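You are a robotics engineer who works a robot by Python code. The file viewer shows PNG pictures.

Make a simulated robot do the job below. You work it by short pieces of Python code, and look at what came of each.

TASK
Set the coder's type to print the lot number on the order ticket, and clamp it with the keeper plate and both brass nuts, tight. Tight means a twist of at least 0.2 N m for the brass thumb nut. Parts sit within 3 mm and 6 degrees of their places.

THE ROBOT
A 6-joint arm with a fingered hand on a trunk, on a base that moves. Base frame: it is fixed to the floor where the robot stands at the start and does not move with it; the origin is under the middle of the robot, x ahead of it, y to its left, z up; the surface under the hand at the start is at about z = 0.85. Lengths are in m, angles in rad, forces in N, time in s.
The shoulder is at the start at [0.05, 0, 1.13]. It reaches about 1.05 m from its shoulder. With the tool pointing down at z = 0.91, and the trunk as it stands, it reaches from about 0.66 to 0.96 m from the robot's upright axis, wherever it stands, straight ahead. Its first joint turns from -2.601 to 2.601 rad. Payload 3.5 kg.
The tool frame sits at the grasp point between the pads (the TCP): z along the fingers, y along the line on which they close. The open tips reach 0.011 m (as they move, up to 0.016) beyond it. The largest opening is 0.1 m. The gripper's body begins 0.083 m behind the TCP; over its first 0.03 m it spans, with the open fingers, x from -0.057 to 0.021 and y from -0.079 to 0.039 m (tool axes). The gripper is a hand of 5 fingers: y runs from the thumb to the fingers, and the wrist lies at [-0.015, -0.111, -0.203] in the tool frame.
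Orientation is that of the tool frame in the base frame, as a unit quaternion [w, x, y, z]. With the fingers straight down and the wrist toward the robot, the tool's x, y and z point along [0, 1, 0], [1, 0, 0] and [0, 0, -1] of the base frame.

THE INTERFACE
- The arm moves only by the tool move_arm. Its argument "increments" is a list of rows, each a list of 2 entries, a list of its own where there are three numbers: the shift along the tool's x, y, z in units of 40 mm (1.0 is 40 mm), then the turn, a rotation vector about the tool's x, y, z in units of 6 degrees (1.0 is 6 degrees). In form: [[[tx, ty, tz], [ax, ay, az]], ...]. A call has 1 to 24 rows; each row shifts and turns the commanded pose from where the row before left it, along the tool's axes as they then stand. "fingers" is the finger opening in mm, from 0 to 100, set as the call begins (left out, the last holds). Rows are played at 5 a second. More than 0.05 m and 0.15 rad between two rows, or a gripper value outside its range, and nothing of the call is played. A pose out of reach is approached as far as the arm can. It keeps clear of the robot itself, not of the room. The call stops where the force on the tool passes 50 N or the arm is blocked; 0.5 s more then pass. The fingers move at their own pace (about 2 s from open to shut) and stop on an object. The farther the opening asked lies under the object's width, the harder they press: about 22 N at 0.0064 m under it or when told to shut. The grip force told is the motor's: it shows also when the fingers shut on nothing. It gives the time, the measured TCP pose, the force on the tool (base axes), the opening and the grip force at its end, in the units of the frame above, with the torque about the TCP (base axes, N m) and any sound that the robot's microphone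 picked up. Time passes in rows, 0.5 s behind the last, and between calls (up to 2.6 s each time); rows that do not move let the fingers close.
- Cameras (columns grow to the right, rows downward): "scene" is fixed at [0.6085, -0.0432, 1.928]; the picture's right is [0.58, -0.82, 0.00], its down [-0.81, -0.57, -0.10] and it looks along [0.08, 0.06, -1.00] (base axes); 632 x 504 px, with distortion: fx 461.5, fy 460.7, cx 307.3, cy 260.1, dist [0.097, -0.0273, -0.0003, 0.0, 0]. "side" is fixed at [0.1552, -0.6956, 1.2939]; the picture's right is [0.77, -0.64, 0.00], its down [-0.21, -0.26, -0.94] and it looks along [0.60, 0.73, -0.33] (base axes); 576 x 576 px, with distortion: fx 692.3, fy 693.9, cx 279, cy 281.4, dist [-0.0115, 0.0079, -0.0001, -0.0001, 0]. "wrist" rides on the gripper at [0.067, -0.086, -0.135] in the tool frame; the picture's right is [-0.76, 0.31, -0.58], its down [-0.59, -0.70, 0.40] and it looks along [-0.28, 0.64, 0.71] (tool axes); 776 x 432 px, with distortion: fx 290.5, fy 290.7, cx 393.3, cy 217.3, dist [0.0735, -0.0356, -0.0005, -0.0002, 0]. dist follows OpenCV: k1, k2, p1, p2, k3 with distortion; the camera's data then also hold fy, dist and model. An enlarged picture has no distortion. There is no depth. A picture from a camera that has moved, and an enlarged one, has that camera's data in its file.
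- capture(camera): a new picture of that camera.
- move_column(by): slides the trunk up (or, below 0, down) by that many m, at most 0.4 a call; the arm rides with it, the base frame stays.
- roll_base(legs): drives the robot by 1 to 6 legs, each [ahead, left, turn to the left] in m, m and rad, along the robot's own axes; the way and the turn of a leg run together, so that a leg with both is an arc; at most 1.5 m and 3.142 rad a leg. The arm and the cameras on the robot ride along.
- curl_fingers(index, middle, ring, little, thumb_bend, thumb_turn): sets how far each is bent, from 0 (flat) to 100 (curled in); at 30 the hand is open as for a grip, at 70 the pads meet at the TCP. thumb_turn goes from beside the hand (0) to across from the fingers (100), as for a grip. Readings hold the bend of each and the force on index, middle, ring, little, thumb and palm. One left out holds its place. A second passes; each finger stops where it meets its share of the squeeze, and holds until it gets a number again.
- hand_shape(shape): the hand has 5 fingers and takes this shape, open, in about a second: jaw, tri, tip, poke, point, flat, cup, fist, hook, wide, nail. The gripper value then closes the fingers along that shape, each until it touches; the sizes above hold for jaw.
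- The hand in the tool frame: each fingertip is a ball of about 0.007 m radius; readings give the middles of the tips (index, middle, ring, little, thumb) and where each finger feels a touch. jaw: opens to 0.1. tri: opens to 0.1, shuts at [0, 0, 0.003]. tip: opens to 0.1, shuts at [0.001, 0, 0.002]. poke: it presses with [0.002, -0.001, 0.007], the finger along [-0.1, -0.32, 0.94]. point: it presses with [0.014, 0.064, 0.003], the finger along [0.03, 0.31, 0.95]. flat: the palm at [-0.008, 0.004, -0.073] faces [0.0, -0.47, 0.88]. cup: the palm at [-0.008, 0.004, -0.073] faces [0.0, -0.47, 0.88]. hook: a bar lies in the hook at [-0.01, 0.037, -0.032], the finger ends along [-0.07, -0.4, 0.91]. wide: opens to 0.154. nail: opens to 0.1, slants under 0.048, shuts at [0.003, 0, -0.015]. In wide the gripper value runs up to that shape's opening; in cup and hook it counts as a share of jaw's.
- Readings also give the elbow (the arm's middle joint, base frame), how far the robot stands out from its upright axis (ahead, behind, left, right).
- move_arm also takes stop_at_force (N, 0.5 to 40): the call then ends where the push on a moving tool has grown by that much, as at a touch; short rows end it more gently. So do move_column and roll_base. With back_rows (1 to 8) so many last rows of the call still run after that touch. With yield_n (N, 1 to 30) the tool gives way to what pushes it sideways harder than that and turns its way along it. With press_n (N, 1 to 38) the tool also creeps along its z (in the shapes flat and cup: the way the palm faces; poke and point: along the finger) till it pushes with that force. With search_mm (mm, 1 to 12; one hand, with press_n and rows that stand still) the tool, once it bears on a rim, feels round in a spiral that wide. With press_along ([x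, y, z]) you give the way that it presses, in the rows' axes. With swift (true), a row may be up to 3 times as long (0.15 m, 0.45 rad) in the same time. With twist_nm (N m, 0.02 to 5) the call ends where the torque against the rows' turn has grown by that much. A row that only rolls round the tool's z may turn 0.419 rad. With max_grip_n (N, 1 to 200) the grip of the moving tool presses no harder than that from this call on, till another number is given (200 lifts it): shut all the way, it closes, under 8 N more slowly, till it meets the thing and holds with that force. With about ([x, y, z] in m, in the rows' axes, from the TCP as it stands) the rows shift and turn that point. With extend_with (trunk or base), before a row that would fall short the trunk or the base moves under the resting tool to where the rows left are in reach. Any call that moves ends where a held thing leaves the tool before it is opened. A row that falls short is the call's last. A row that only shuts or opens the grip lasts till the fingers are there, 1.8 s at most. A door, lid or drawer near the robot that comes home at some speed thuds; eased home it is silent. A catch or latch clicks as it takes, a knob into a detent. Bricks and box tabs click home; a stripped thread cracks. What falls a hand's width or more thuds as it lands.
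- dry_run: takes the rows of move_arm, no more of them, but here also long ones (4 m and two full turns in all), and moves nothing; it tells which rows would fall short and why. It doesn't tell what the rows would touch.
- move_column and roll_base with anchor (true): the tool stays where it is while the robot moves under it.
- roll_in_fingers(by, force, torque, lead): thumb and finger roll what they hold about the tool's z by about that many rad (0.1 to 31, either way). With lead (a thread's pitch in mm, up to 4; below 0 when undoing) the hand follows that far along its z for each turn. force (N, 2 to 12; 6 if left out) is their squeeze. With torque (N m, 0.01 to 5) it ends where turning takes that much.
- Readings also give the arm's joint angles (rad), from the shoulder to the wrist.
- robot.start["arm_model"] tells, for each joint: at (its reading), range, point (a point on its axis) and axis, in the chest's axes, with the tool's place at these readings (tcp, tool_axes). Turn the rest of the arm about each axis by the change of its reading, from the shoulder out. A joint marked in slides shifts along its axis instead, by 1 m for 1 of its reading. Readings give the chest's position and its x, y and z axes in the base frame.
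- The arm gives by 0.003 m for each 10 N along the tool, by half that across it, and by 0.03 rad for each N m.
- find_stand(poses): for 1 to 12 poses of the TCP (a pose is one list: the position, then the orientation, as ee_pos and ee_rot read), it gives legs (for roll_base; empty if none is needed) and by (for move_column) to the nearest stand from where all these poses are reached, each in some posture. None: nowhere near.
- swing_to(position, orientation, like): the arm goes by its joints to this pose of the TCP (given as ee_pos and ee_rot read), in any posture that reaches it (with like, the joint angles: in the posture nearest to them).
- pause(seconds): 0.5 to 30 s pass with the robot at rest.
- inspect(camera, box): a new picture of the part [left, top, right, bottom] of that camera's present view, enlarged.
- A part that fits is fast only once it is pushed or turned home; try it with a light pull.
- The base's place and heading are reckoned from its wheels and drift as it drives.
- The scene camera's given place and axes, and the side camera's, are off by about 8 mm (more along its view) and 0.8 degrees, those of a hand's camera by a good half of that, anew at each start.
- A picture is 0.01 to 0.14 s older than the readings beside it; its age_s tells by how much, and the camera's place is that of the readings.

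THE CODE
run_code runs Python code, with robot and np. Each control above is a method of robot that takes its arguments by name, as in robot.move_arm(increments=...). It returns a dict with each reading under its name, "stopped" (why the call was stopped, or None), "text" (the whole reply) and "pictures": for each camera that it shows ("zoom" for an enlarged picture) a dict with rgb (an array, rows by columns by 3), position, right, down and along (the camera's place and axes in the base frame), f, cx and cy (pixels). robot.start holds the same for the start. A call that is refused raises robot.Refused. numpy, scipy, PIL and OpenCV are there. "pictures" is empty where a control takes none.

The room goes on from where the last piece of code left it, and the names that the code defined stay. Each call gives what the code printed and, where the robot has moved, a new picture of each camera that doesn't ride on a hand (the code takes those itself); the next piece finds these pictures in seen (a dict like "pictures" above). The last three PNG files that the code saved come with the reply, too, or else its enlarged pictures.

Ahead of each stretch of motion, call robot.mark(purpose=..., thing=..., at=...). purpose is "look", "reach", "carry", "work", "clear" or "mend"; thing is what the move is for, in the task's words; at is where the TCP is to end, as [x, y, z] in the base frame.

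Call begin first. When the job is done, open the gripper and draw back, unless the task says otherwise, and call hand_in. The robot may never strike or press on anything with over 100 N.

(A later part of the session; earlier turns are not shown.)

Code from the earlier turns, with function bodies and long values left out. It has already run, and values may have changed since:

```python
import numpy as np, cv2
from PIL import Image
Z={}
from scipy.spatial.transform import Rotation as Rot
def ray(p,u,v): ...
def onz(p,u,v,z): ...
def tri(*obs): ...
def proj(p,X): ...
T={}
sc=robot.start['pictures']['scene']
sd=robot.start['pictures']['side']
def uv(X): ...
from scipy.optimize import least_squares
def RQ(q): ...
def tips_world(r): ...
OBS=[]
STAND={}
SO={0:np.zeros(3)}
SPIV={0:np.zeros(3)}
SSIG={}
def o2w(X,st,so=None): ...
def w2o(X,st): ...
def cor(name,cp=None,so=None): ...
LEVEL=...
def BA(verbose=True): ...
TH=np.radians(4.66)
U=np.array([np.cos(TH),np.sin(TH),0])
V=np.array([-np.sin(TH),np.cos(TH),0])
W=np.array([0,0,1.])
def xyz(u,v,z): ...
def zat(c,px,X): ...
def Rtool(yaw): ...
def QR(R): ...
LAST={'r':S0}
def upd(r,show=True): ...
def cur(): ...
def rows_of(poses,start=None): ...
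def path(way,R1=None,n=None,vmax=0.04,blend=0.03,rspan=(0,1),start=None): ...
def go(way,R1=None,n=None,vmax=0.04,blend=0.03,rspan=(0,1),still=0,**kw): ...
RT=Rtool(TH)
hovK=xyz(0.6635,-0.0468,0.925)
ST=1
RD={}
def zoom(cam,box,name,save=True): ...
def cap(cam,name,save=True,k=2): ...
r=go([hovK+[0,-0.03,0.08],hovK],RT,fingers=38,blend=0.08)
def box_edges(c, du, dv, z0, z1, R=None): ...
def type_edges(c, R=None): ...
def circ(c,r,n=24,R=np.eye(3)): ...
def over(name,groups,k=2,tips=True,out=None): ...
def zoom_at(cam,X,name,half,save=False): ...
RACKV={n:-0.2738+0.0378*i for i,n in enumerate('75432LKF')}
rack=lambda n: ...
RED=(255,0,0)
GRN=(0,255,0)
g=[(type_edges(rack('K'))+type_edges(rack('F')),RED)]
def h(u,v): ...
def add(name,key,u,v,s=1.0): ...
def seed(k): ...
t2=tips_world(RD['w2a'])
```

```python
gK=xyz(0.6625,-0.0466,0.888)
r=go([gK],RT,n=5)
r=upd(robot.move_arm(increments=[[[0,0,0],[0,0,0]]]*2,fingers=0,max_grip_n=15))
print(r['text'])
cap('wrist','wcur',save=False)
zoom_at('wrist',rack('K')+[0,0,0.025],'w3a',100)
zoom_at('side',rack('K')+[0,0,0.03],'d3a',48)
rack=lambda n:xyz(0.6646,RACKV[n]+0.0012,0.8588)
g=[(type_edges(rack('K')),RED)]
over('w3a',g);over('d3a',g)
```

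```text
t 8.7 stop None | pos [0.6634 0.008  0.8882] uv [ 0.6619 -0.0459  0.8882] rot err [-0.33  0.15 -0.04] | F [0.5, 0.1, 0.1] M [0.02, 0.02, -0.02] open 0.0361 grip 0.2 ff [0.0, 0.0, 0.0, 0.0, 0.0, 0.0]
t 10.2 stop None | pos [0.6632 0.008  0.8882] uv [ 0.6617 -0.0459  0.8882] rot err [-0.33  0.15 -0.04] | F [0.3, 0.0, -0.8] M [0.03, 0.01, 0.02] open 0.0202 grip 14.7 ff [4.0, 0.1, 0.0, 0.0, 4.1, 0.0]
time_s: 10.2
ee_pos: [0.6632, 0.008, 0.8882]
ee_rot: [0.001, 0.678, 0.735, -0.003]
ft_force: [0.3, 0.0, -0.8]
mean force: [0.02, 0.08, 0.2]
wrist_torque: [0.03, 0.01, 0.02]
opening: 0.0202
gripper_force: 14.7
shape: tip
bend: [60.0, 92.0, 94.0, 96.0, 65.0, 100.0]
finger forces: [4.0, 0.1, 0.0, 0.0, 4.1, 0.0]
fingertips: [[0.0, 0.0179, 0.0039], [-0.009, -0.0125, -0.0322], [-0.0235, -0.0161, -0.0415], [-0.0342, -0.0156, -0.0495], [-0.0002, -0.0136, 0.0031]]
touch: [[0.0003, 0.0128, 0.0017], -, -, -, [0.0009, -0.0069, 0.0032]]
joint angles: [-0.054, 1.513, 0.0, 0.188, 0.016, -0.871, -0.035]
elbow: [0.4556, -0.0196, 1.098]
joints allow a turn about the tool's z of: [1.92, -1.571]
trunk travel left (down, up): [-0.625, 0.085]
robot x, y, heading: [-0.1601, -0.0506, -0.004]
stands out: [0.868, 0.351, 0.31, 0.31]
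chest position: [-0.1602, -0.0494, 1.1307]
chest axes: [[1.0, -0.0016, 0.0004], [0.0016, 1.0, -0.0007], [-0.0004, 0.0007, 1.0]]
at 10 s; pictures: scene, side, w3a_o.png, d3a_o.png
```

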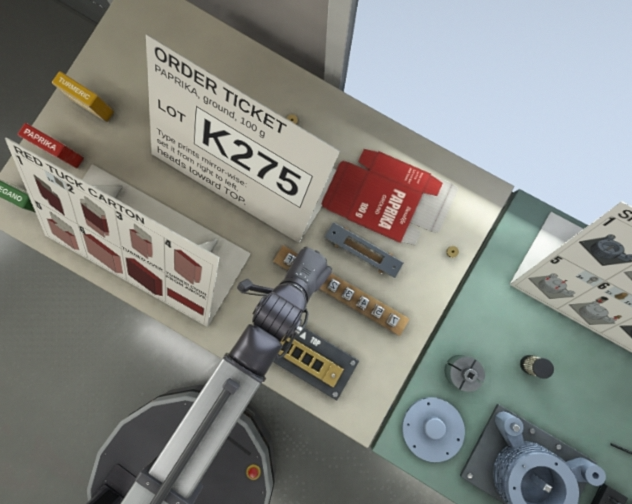

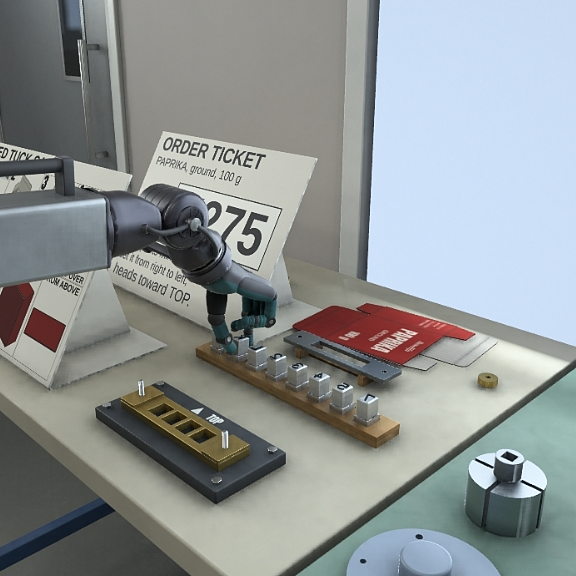

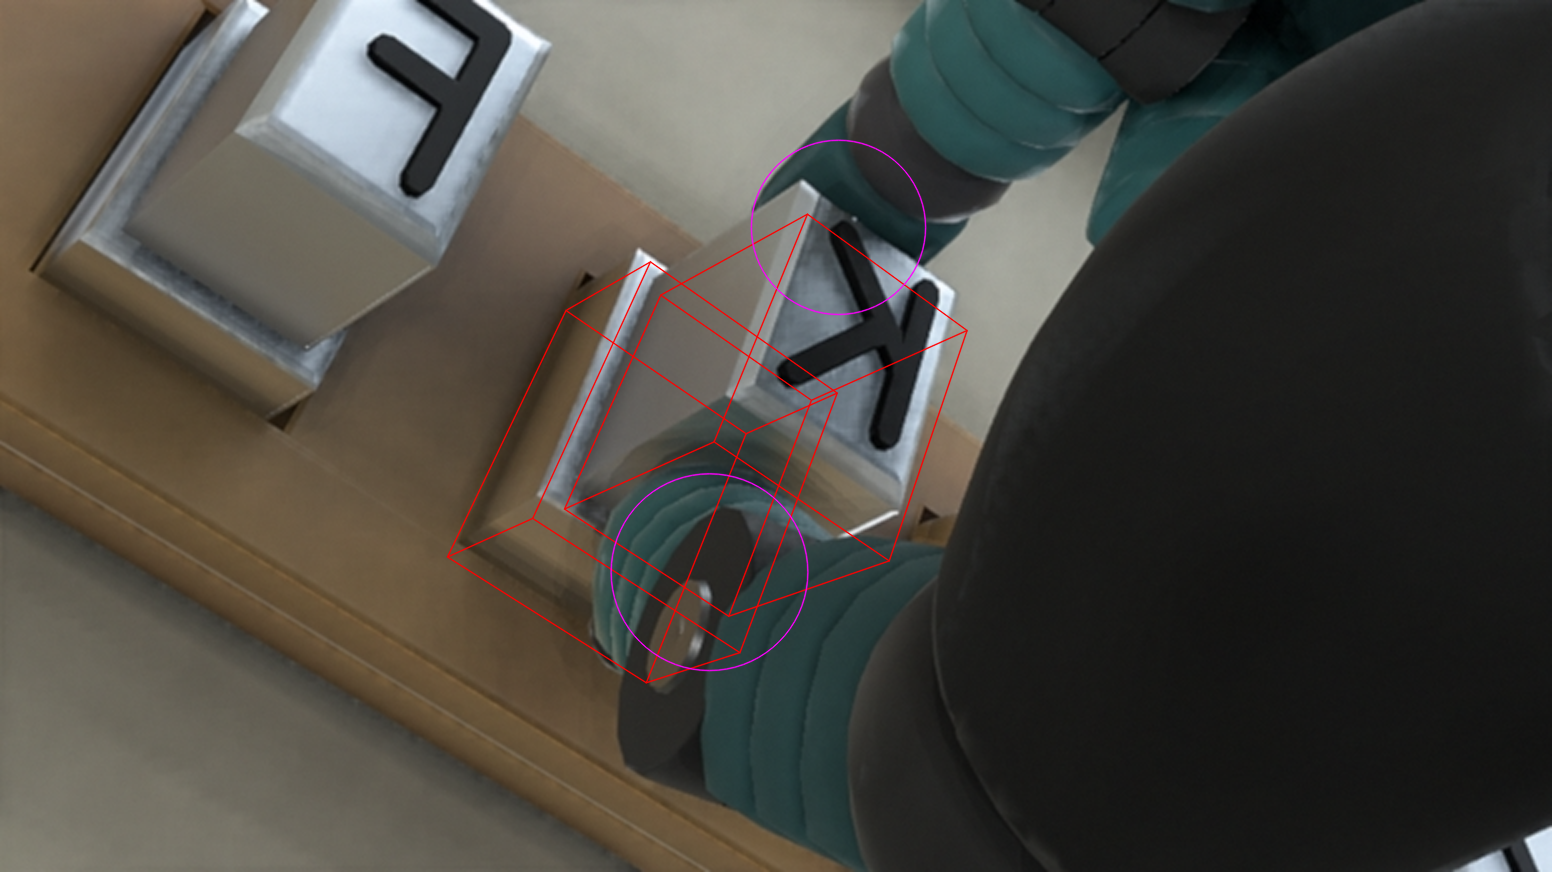

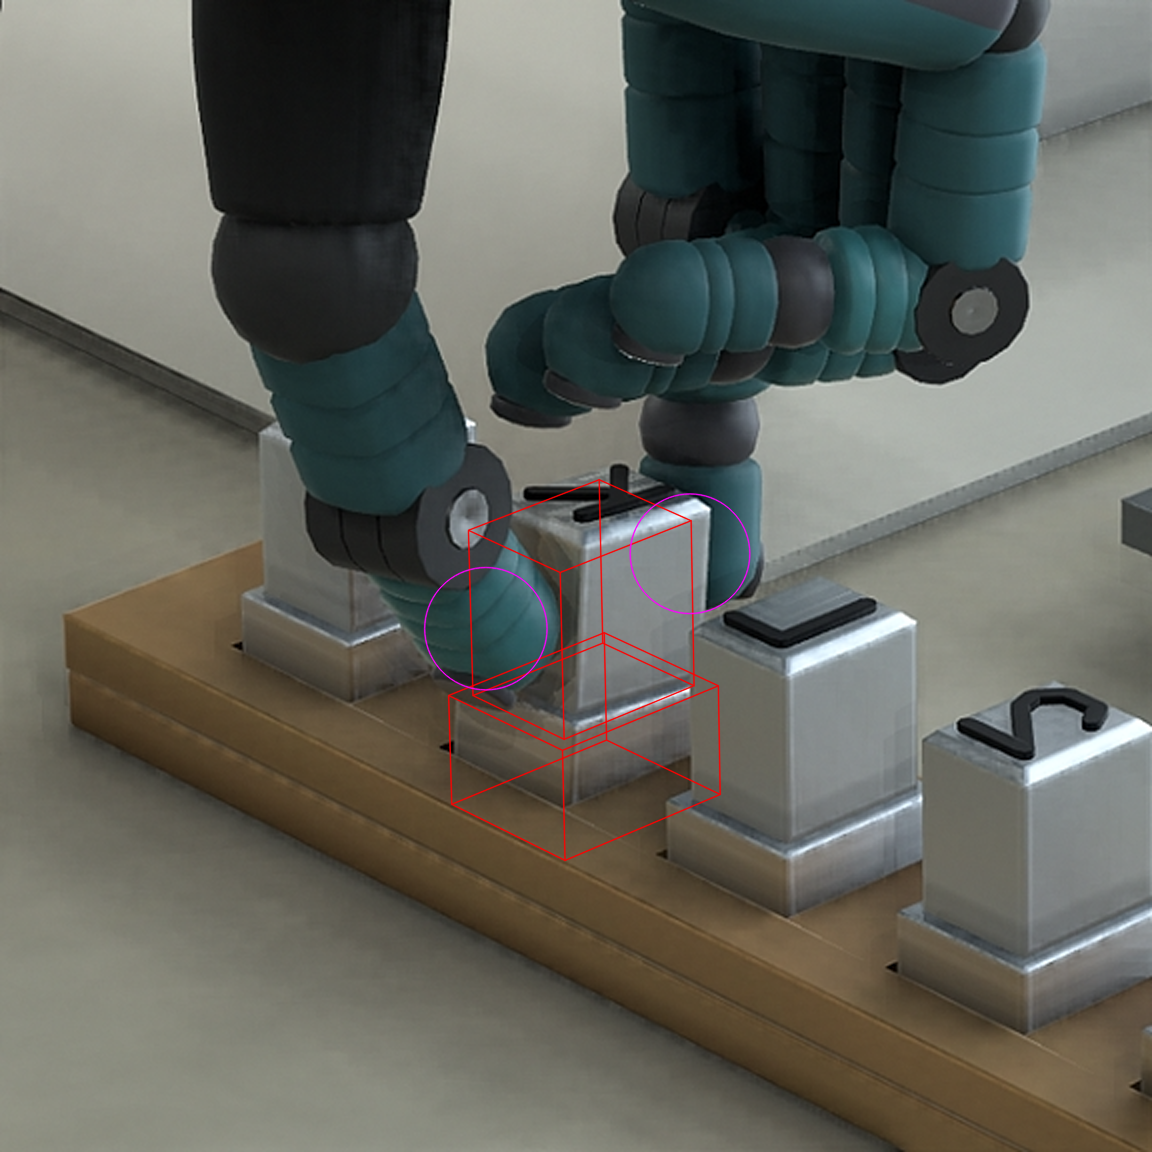

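```python
def chase_c(): return (T['pockNL']+T['pockFL']+T['pockNR']+T['pockFR'])/4
def pocket(i): return chase_c()+V*0.026*(i-1.5)   # i=0 is the rightmost; world frame, at the rim
def pocket_edges(): return sum([box_edges(pocket(i),.025,.021,0,0) for i in range(4)],[])
p0,_=cur()
tgt=w2o(pocket(0),ST)-U*0.001; tgt[2]=0.888+0.0085
robot.mark(purpose='carry',thing='type K',at=list(map(float,tgt)))
hov=tgt+[0,0,0.018]
r=go([p0+[0,0,0.055],hov+[0,0,0.028],hov],RT,n=16,blend=0.03,max_grip_n=22)
print(r['fingertips'],r['touch'])
cap('wrist','wcur',save=False)
zoom_at('wrist',pocket(0)+[0,0,0.02],'w4a',100)
zoom_at('side',pocket(0)+[0,0,0.018],'d4a',48)
g=[(pocket_edges(),GRN)]
over('w4a',g,tips=False);over('d4a',g,tips=False)
```

```text
t 12.4 stop stopped in row 9: the held thing left the tool; the commanded pose is now the measured one | pos [ 0.6062 -0.0456  0.9419] uv [ 0.6005 -0.0947  0.9419] rot err [0.07 0.25 0.37] | F [1.0, -0.2, -0.1] M [0.02, 0.04, 0.01] open 0.0 grip 3.6 ff [0.0, 0.0, 0.0, 0.0, 0.0, 0.1]
Traceback (most recent call last):
  File "code19", line 10, in <module>
    print(r['fingertips'],r['touch'])
                          ~^^^^^^^^^
KeyError: 'touch'
at 13 s; pictures: scene, side
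```

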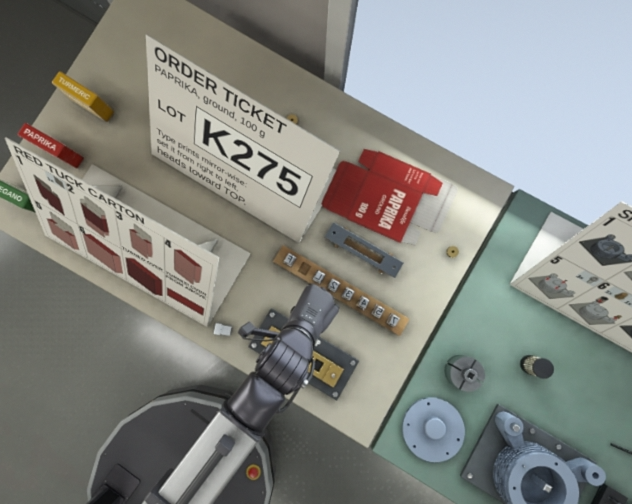

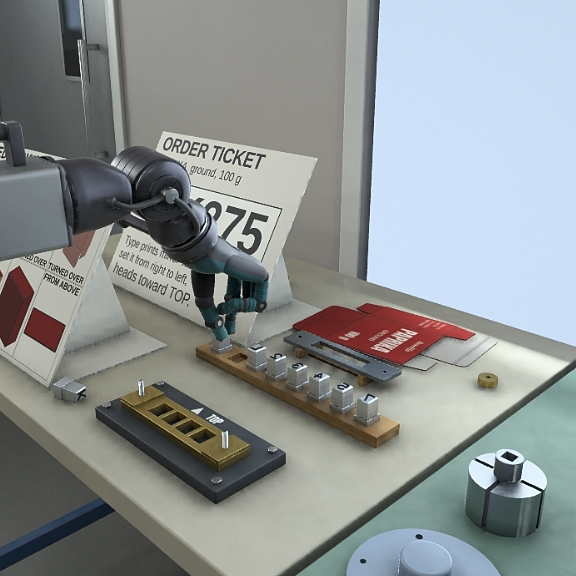

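```python
print(LAST['r']['text'])
zoom('side',[25,345,121,441],'d5')
zoom('scene',[183,298,263,362],'s5')
cap('wrist','w5')
```

```text
time_s: 12.4
ee_pos: [0.6062, -0.0456, 0.9419]
ee_rot: [-0.002, 0.675, 0.737, -0.001]
ft_force: [1.0, -0.2, -0.1]
wrist_torque: [0.02, 0.04, 0.01]
opening: 0.0
gripper_force: 3.6
shape: tip
bend: [70.0, 93.0, 94.0, 96.0, 70.0, 100.0]
finger forces: [0.0, 0.0, 0.0, 0.0, 0.0, 0.1]
fingertips: [[0.0017, 0.0073, 0.0017], [-0.0091, -0.0127, -0.0359], [-0.0247, -0.0169, -0.0416], [-0.0338, -0.0162, -0.0486], [0.001, -0.007, 0.0032]]
joint angles: [0.033, 1.597, 0.0, 0.129, 0.089, -0.96, -0.148]
elbow: [0.3969, -0.0682, 1.1435]
joints allow a turn about the tool's z of: [2.269, -2.094]
trunk travel left (down, up): [-0.625, 0.085]
robot x, y, heading: [-0.1601, -0.0506, -0.004]
stands out: [0.811, 0.351, 0.31, 0.31]
chest position: [-0.1601, -0.0493, 1.1307]
chest axes: [[1.0, -0.0018, 0.0002], [0.0018, 1.0, -0.0008], [-0.0002, 0.0008, 1.0]]
heard: thud
stopped in row 9: the held thing left the tool; the commanded pose is now the measured one
at 13 s; pictures: d5.png, s5.png, w5.png
```

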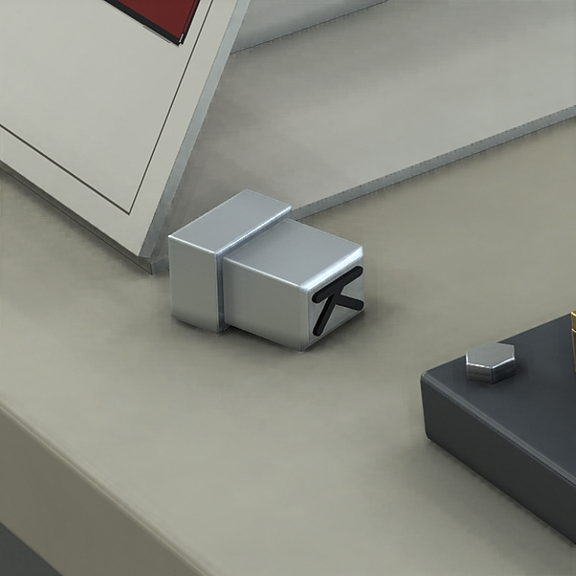

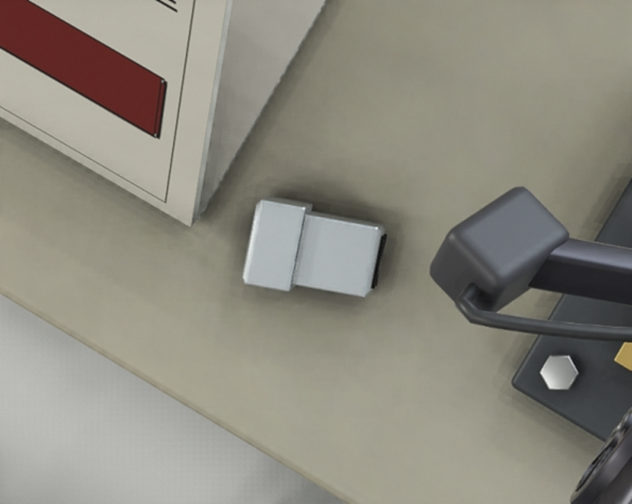

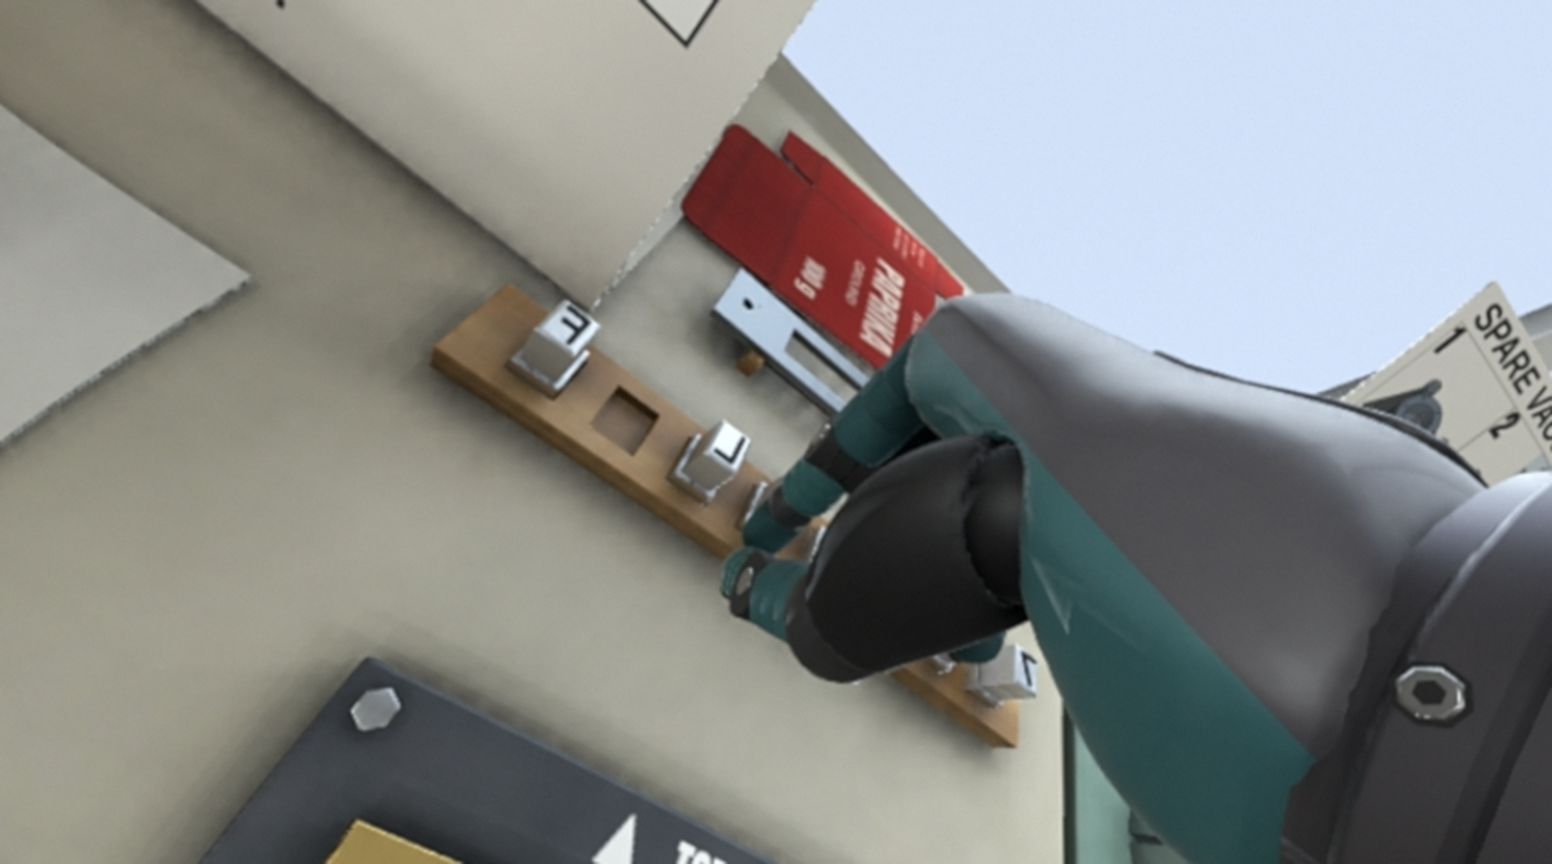

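```python
robot.mark(purpose='mend',thing='type K',at=[0.45,0.07,0.862])
r=upd(robot.hand_shape(shape='tri')); print(r['text'])
def fit_pose(obs,c0,R0,prior=None,show=True):
    # obs: (picture, local point, u, v); local axes: head, left, up; origin middle of the foot's bottom
    cams={o[0]:cor(o[0]) for o in obs}
    def res(x):
        R=Rot.from_rotvec(x[3:]).as_matrix()@R0;c=c0+x[:3]
        r=np.concatenate([proj(cams[o[0]],c+R@np.array(o[1]))[0]-[o[2],o[3]] for o in obs])
        return np.r_[r,x*(0 if prior is None else 1/np.array(prior))]
    s=least_squares(res,np.zeros(6),x_scale=[.001]*3+[.03]*3,loss='soft_l1',f_scale=2)
    if show: print('res',s.fun[:-6].round(1))
    return c0+s.x[:3],Rot.from_rotvec(s.x[3:]).as_matrix()@R0
R0=np.stack([-U,-W,-V],1)
obs=[('d5',(.012,-.01,0),168,235),('d5',(-.012,-.01,0),245,188),('d5',(-.012,-.01,.014),294,206),('d5',(.012,-.01,.014),218,254),('d5',(.012,.01,0),172,317),('d5',(.012,.01,.014),221,335),
('d5',(.01,-.008,.035),303,289),('d5',(-.01,-.008,.035),364,246),('d5',(.01,.008,.035),303,351),
('s5',(.012,-.01,0),243,283),('s5',(-.012,-.01,0),260,198),('s5',(-.012,-.01,.014),309,205),('s5',(.012,-.01,.014),291,291),('s5',(.01,-.008,.035),367,296),('s5',(-.01,-.008,.035),382,225)]
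cK,RK=fit_pose(obs,xyz(.45,.05,.86),R0)
A=np.stack([U,V,W],1)
print(uv(cK),'\n',A.T@RK, uv(cK+RK[:,2]*0.025))
print('card corner',uv(tri((cor('d5'),152,273),(cor('s5'),193,226))[0]))
print('table edge',uv(onz(cor('s5'),100,353,0.852)),uv(onz(cor('s5'),300,472,0.852)))
print('chase NL corner',uv(onz(cor('s5'),512,383,0.8675)))
over('d5',[(type_edges(cK,RK),RED)],tips=False)
zoom('side',[170,250,310,390],'d6')
```

```text
t 13.6 stop None | pos [ 0.606  -0.0454  0.9421] uv [ 0.6003 -0.0945  0.9421] rot err [0.07 0.25 0.37] | F [-0.2, 0.8, 0.5] M [-0.01, -0.02, -0.02] open 0.0971 grip 0.1 ff [0.0, 0.0, 0.0, 0.1, 0.0, 0.0]
time_s: 13.6
ee_pos: [0.606, -0.0454, 0.9421]
ee_rot: [-0.002, 0.675, 0.737, -0.001]
ft_force: [-0.2, 0.8, 0.5]
wrist_torque: [-0.01, -0.02, -0.02]
opening: 0.0971
gripper_force: 0.1
shape: tri
bend: [35.0, 33.0, 94.0, 97.0, 30.0, 100.0]
finger forces: [0.0, 0.0, 0.0, 0.1, 0.0, 0.0]
fingertips: [[0.0086, 0.0496, 0.0026], [-0.009, 0.0542, 0.0034], [-0.0229, -0.0169, -0.0407], [-0.0328, -0.0157, -0.0502], [-0.0005, -0.0529, 0.0047]]
joint angles: [0.033, 1.597, 0.0, 0.129, 0.091, -0.96, -0.148]
elbow: [0.3969, -0.0682, 1.1435]
trunk travel left (down, up): [-0.625, 0.085]
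robot x, y, heading: [-0.1601, -0.0506, -0.004]
stands out: [0.838, 0.351, 0.31, 0.31]
chest position: [-0.1603, -0.0495, 1.1307]
chest axes: [[1.0, -0.0016, 0.0005], [0.0016, 1.0, -0.0006], [-0.0005, 0.0006, 1.0]]
res [-1.2  0.2  0.2 -0.2  1.8  0.1  0.1  0.3 -1.5 -0.9  0.4  0.5 -0.  -1.7  2.7  0.2  2.   1.6 -1.  -0.9 -1.  -0.3 -0.8  1.6  0.2 -0.1 -0.1  0.5 -1.2  1.4]
[0.4486 0.0587 0.8623] 
 [[-0.9403 -0.0342  0.3386]
 [-0.3403  0.0847 -0.9365]
 [ 0.0033 -0.9958 -0.0913]] [0.457  0.0353 0.86  ]
card corner [0.4421 0.0765 0.8527]
table edge [0.3965 0.0815 0.852 ] [0.3969 0.0144 0.852 ]
chase NL corner [ 0.4514 -0.0261  0.8675]
at 14 s; pictures: scene, side, d5_o.png, d6.png
```

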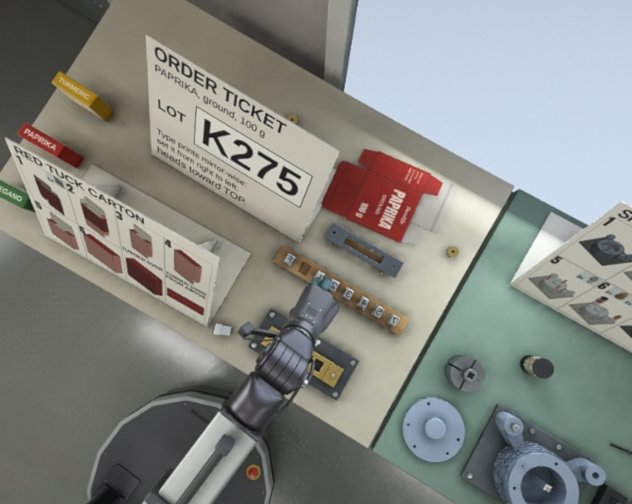

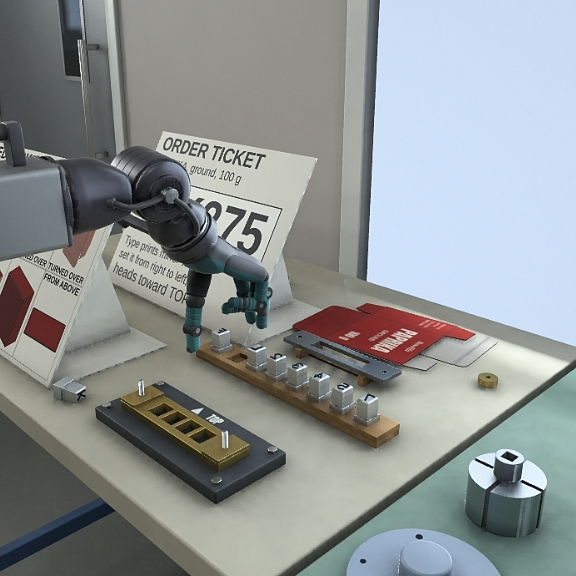

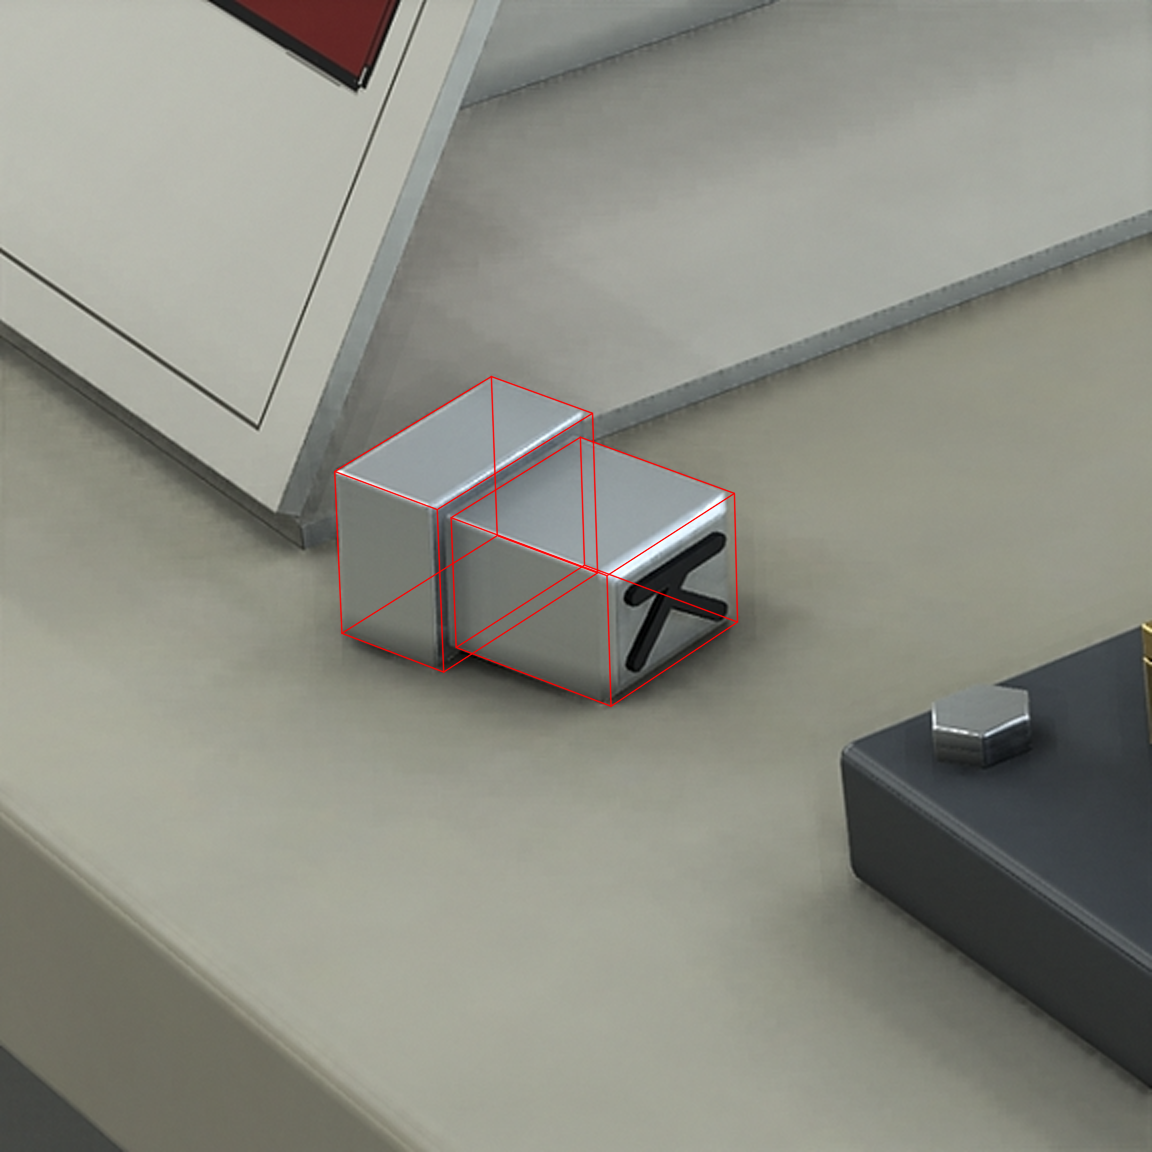

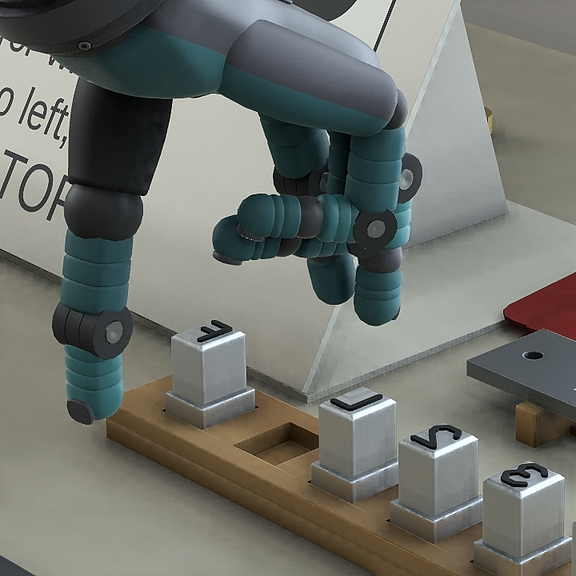

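```python
from scipy.spatial import cKDTree
def slab(o,e1,e2,st=0.004):
    n1=max(2,int(np.linalg.norm(e1)/st)+1);n2=max(2,int(np.linalg.norm(e2)/st)+1)
    return (o+np.linspace(0,1,n1)[:,None,None]*e1+np.linspace(0,1,n2)[None,:,None]*e2).reshape(-1,3)
def boxp(u0,u1,v0,v1,z0,z1,st=0.004):
    o=xyz(u0,v0,z0);a=U*(u1-u0);b=V*(v1-v0);c=W*(z1-z0)
    return np.vstack([slab(o+c,a,b,st),slab(o,a,c,st),slab(o+b,a,c,st),slab(o,b,c,st),slab(o+a,b,c,st)])
ZT=0.8515
OB={'table':slab(xyz(.397,-.371,ZT),U*.69,V*1.05,.006),
 'chase':np.vstack([boxp(.451,.547,-.255,-.026,ZT,.8675),boxp(.473,.517,-.233,-.049,.8675,.881)]),
 'studs':np.vstack([boxp(.4925,.4985,v-.003,v+.003,.88,.901,.002) for v in(-.0625,-.218)]),
 'rack':np.vstack([boxp(.642,.687,-.305,.025,ZT,.866)]+[boxp(.6546,.6746,RACKV[n]-.007,RACKV[n]+.009,.866,.896) for n in '75432LF']),
 'keeper':boxp(.749,.789,-.233,-.049,ZT,.871),
 'card':np.vstack([slab(xyz(.442,.0765,ZT),U*.15+W*.265,V*.44),slab(xyz(.445,.0765,ZT+.003),U*.185,V*.44)]),
 'ticket':np.vstack([slab(xyz(.722,-.008,ZT),U*.142+W*.265,V*.40),slab(xyz(.725,-.008,ZT+.003),U*.18,V*.40)]+[np.array([xyz(.745+a*.155+b*.065,v,ZT+b*.14) for a in np.linspace(0,1,30) for b in np.linspace(0,1,30) if a+b<=1]) for v in(.075,.315)]),
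 'wall':slab(xyz(1.12,-.5,.8),V*1.3,W*.7,.01),
 'turmeric':boxp(.735,.775,.52,.615,ZT,.98)}
KD={k:cKDTree(v) for k,v in OB.items()}
def hand_spheres(op,shape='tri'):
    y=op/2+.008;S=[]
    def cap_(a,b,r,n=5):
        for t in np.linspace(0,1,n): S.append((*(np.array(a)*(1-t)+np.array(b)*t),r))
    xs=[.0085,-.009] if shape=='tri' else [0]
    for x in xs:
        cap_((x,y,.0035),(x+.003,y*.6+.022,-.033),.0078);cap_((x+.003,y*.6+.022,-.033),(x+.003,.03,-.075),.01)
    if shape!='tri': cap_((-.009,-.012,-.032),(-.011,.033,-.033),.009)
    cap_((-.023,-.017,-.04),(-.028,.03,-.036),.009);cap_((-.033,-.016,-.05),(-.044,.027,-.043),.009);cap_((-.044,.027,-.043),(-.048,.025,-.078),.01)
    cap_((0,-y,.0035),(0,-y*.7-.02,-.017),.009);cap_((0,-y*.7-.02,-.017),(0,-.045,-.09),.014)
    for x in(-.044,-.017,.01): cap_((x,.025,-.085),(x,-.04,-.115),.014)
    cap_((-.015,-.055,-.128),(-.015,-.111,-.203),.043)
    S.append((.072,-.096,-.146,.024));cap_((.072,-.096,-.146),(.02,-.09,-.17),.012)
    return np.array(S)
def clearance(poses,op,shape='tri',sh=None,skip=()):
    S=hand_spheres(op,shape);best={}
    sh=np.array(LAST['r']['chest position'])+np.array(LAST['r']['chest axes'][0])*.05 if sh is None else sh
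    for i,(p,R) in enumerate(poses):
        P=o2w(p+S[:,:3]@R.T,ST);rad=S[:,3];w=p+R@np.array([-.015,-.111,-.203]);d=(sh-w)/np.linalg.norm(sh-w)
        ts=np.arange(0,.62,.03);P=np.vstack([P,o2w(w+ts[:,None]*d,ST)]);rad=np.r_[rad,np.where(ts<.08,.045,.062)]
        for k in KD:
            if k in skip: continue
            e=KD[k].query(P)[0]-rad;j=e.argmin()
            if k not in best or e[j]<best[k][0]: best[k]=(round(float(e[j]),4),i,(S[j,:3].round(3).tolist() if j<len(S) else 'arm'))
    print({k:v for k,v in best.items() if v[0]<0.06})
def Rtilt(head,phi): return Rtool(TH+np.radians(head))@Rot.from_rotvec([0,np.radians(phi),0]).as_matrix()
headK=np.degrees(np.arctan2(-RK[:,0]@V,-RK[:,0]@U));print(headK)
Rg=Rtilt(headK,30);print(A.T@Rg)
tipc=cK+RK[:,2]*0.0262;tipc[2]=ZT+0.0125
pg=w2o(tipc,ST)-Rg[:,2]*0.0035
print('grasp',uv(pg));clearance([(pg,Rg)],0.034)
pre=pg-Rg[:,2]*0.03
P1=path([np.r_[(pg-Rg[:,2]*0.05)[:2],0.942],pre],Rg,blend=0.04)
clearance(P1,0.05);print(robot.dry_run(increments=rows_of(P1+[(pg,Rg)]))['text'])
# set-down pose
Rl=Rg.T@RK; cl=Rg.T@(w2o(cK,ST)-pg)   # type in the tool frame
for head,phi in[(90,-60),(90,-65),(100,-62),(110,-62)]:
    Rs=Rtilt(head,phi);Rt_=Rs@Rl
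    ps=xyz(0.60,-0.30,ZT+0.001)-Rs@cl
    print(head,phi,'type up',A.T@Rt_[:,2],'head',A.T@Rt_[:,0],uv(ps));clearance([(ps,Rs)],0.04)
    print(robot.dry_run(increments=rows_of([(pg,Rg),(pg+[0,0,.1],Rg),(ps+[0,0,.08],Rs),(ps,Rs)]))['text'])
for n,(a,b) in {'disc':((434,427),(425,557)),'chuck':((470,375),(510,457))}.items(): print(n,uv(tri((cor('s0'),*a),(cor('d0'),*b))[0]))
```

```text
19.895144472564752
[[-0.2947  0.9403 -0.1701]
 [ 0.8143  0.3403  0.4702]
 [ 0.5     0.     -0.866 ]]
grasp [0.4554 0.0315 0.867 ]
{'table': (0.0006, 0, [-0.009, 0.025, 0.004]), 'chase': (0.0088, 0, [-0.044, 0.027, -0.043]), 'studs': (0.0148, 0, [-0.044, 0.009, -0.092]), 'card': (0.0224, 0, [0.008, 0.025, 0.004])}
{'table': (0.0263, 8, [-0.009, 0.033, 0.004]), 'chase': (0.0241, 8, [-0.044, 0.027, -0.043]), 'studs': (0.021, 8, [-0.038, 0.006, -0.046]), 'rack': (0.0421, 0, [-0.009, 0.033, 0.004]), 'card': (0.0362, 8, [0.008, 0.033, 0.004])}
every row is in reach
fingertips at the last pose, as now bent (base frame): [[0.494, 0.097, 0.869], [0.503, 0.086, 0.859], [0.453, 0.025, 0.891], [0.46, 0.014, 0.894], [0.402, 0.049, 0.863]]
90 -60 type up [ 0.0913 -0.0003  0.9958] head [-0.0033 -1.     -0.    ] [ 0.5953 -0.3     0.8803]
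{'table': (0.012, 0, [0.008, 0.028, 0.004]), 'chase': (0.016, 0, [0.012, 0.039, -0.033]), 'studs': (0.0444, 0, [0.01, 0.025, -0.085]), 'rack': (0.0342, 0, [-0.009, 0.028, 0.004])}
every row is in reach
fingertips at the last pose, as now bent (base frame): [[0.612, -0.201, 0.872], [0.622, -0.196, 0.886], [0.595, -0.269, 0.921], [0.592, -0.267, 0.934], [0.627, -0.303, 0.878]]
90 -65 type up [ 0.0042 -0.0003  1.    ] head [-0.0033 -1.     -0.0003] [ 0.5929 -0.3     0.8798]
{'table': (0.0104, 0, [0.072, -0.096, -0.146]), 'chase': (0.0115, 0, [0.012, 0.039, -0.033]), 'studs': (0.0415, 0, [0.01, 0.025, -0.085]), 'rack': (0.0369, 0, [-0.009, 0.028, 0.004])}
every row is in reach
fingertips at the last pose, as now bent (base frame): [[0.61, -0.201, 0.871], [0.619, -0.196, 0.886], [0.59, -0.27, 0.918], [0.585, -0.268, 0.931], [0.624, -0.303, 0.877]]
100 -62 type up [0.0557 0.0095 0.9984] head [ 0.1704 -0.9854 -0.0001] [ 0.5944 -0.301   0.8802]
{'table': (0.0119, 0, [0.008, 0.028, 0.004]), 'chase': (0.0139, 0, [0.012, 0.039, -0.033]), 'studs': (0.056, 0, [0.012, 0.03, -0.075]), 'rack': (0.036, 0, [0.0, -0.028, 0.004])}
every row is in reach
fingertips at the last pose, as now bent (base frame): [[0.603, -0.203, 0.872], [0.611, -0.197, 0.886], [0.597, -0.274, 0.919], [0.593, -0.273, 0.933], [0.635, -0.301, 0.878]]
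110 -62 type up [0.0532 0.019  0.9984] head [ 0.3389 -0.9408 -0.0001] [ 0.5947 -0.3019  0.8802]
{'table': (0.0118, 0, [0.008, 0.028, 0.004]), 'chase': (0.0182, 0, [0.012, 0.039, -0.033]), 'rack': (0.0317, 0, [0.0, -0.028, 0.004])}
would fall short: row 4 (row 4: joint 6 at its end (1 is at the shoulder); short by 0.012 m and 0.017 rad; another posture of the arm reaches the last pose; with extend_with the robot looks for a place from which the rows are in reach)
fingertips at the last pose, as now bent (base frame): [[0.595, -0.208, 0.872], [0.602, -0.2, 0.886], [0.601, -0.278, 0.919], [0.598, -0.278, 0.932], [0.644, -0.299, 0.878]]
disc [ 0.5116 -0.4574  0.8771]
chuck [ 0.6448 -0.4592  0.9134]
at 14 s; pictures: scene, side
```

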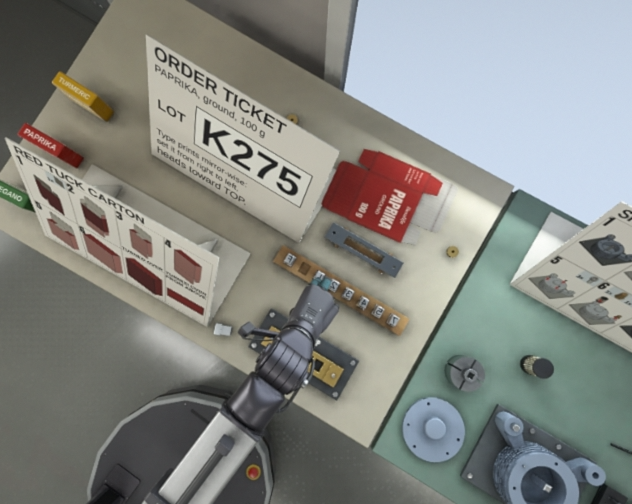

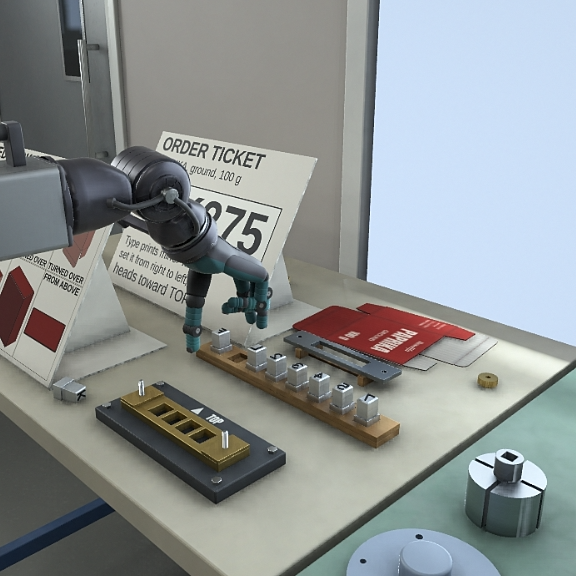

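```python
robot.mark(purpose='mend',thing='type K',at=list(map(float,pg)))
r=go([np.r_[(pg-Rg[:,2]*0.05)[:2],0.942],pre],Rg,blend=0.04,n=12,fingers=36,max_grip_n=12)
print(r['fingertips'], r['joint angles'])
cap('wrist','wcur',save=False)
zoom_at('wrist',cK+RK[:,2]*.025+[0,0,0.01],'w7a',110)
zoom_at('side',cK+RK[:,2]*.03+[0,0,0.02],'d7a',60)
g=[(type_edges(cK,RK),RED)]
over('w7a',g);over('d7a',g)
```

```text
t 17.0 stop None | pos [0.4578 0.0548 0.8923] uv [0.4607 0.0174 0.8923] rot err [29.11  7.69 19.06] | F [0.3, 0.5, -0.4] M [-0.03, 0.02, 0.05] open 0.0359 grip 0.1 ff [0.0, 0.1, 0.0, 0.0, 0.0, 0.0]
[[0.0086, 0.0257, 0.0039], [-0.0087, 0.0255, 0.0047], [-0.0229, -0.0169, -0.0407], [-0.0334, -0.0164, -0.0483], [-0.0003, -0.0264, 0.0033]] [0.089, 1.436, 0.0, 0.042, 0.787, -1.141, -0.565]
at 17 s; pictures: scene, side, w7a_o.png, d7a_o.png
```

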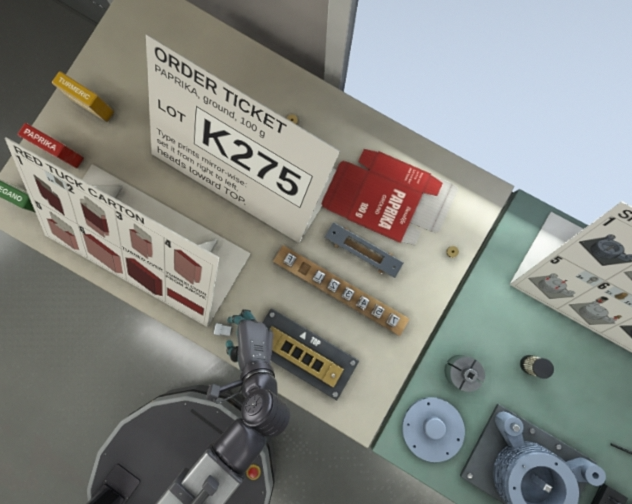

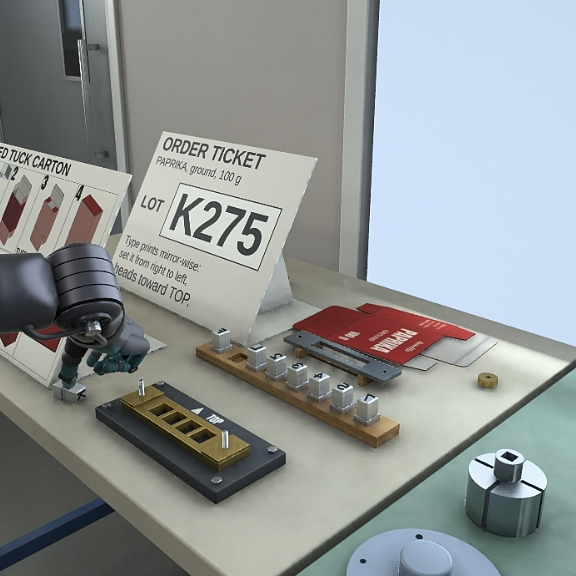

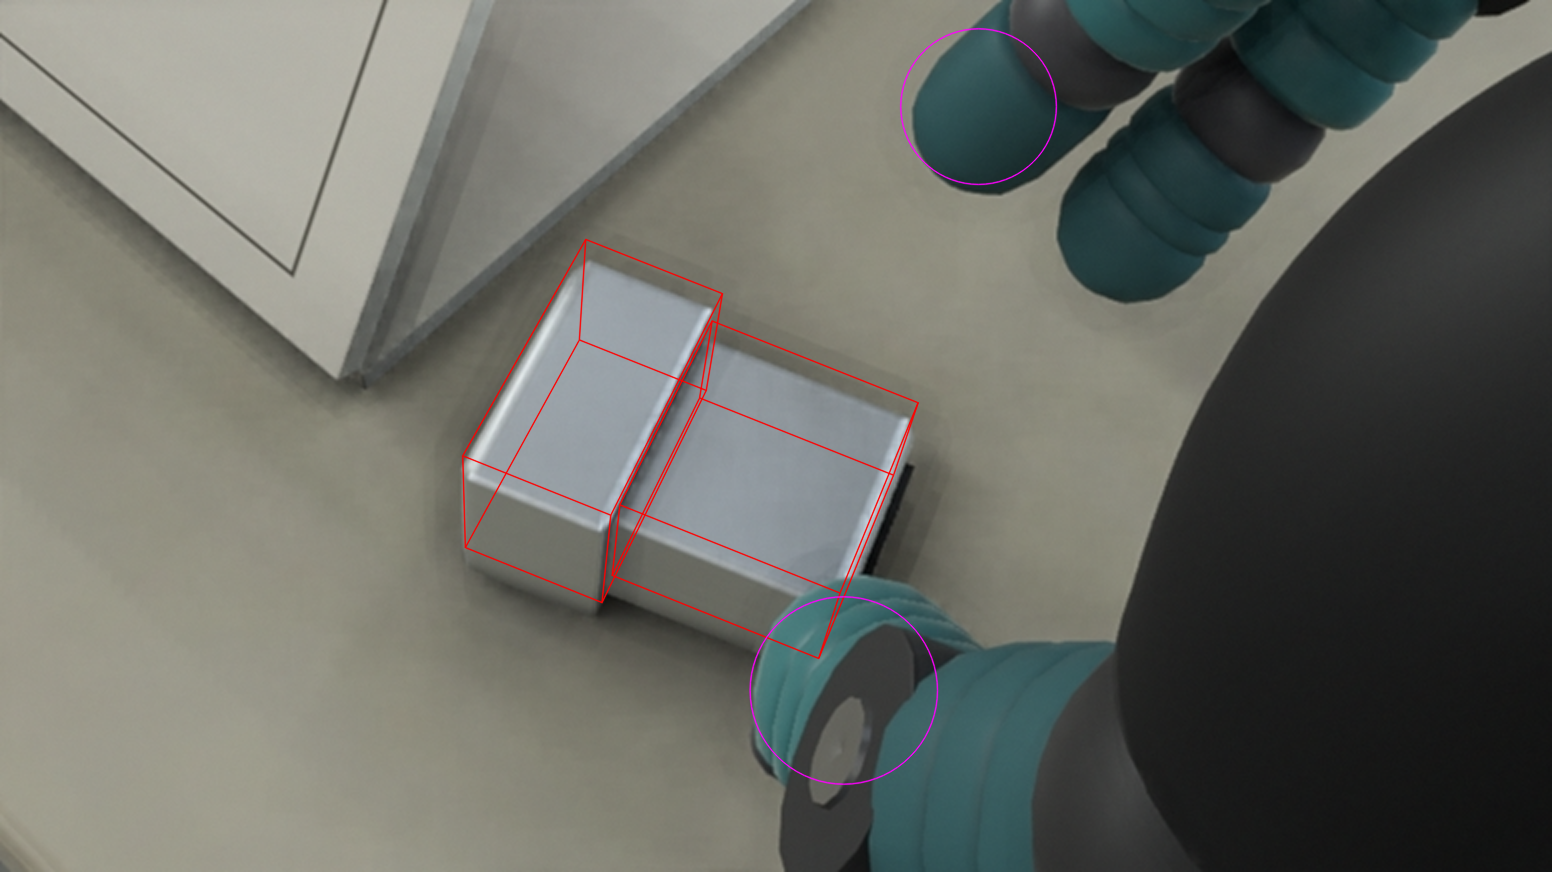

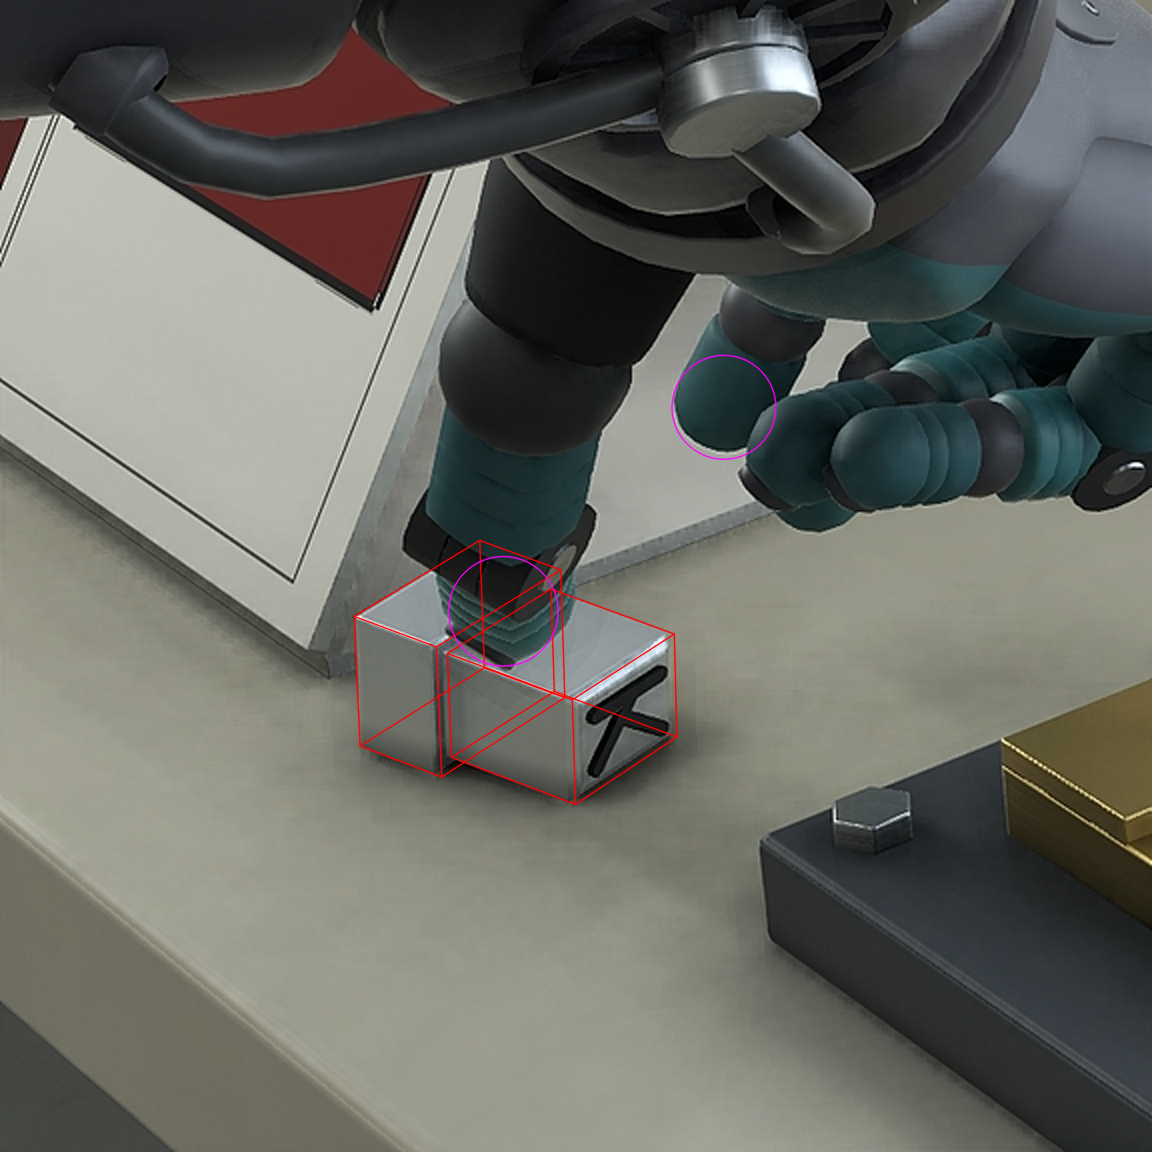

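```python
pg2=pg-Rg[:,1]*0.0015-W*0.0003
r=go([pg2],Rg,n=5,stop_at_force=4)
r=upd(robot.move_arm(increments=[[[0,0,0],[0,0,0]]]*2,fingers=0,max_grip_n=12))
print(r['fingertips'],r.get('touch'))
cap('wrist','wcur',save=False)
zoom_at('wrist',cK+RK[:,2]*.022+[0,0,0.005],'w8a',100)
zoom_at('side',cK+RK[:,2]*.03+[0,0,0.01],'d8a',50)
over('w8a',g,tips=False);over('d8a',g,tips=False)
```

```text
t 18.7 stop None | pos [0.4507 0.0685 0.867 ] uv [0.4548 0.0317 0.867 ] rot err [29.13  7.7  19.57] | F [0.1, 0.8, 0.1] M [0.0, -0.01, 0.03] open 0.0359 grip 0.1 ff [0.0, 0.0, 0.0, 0.0, 0.0, 0.1]
t 20.2 stop None | pos [0.4506 0.0683 0.8673] uv [0.4547 0.0315 0.8673] rot err [29.13  7.7  19.57] | F [0.2, -1.0, 1.3] M [0.04, -0.01, -0.01] open 0.0155 grip 11.5 ff [6.1, 5.0, 0.0, 0.1, 10.5, 0.1]
[[0.009, 0.0136, 0.0041], [-0.0088, 0.0138, 0.0032], [-0.0232, -0.0183, -0.0448], [-0.0324, -0.0167, -0.053], [0.0002, -0.0158, 0.003]] [[0.0092, 0.009, 0.0054], [-0.0085, 0.0078, 0.003], None, None, [0.0006, -0.0114, 0.0032]]
at 20 s; pictures: scene, side, w8a_o.png, d8a_o.png
```

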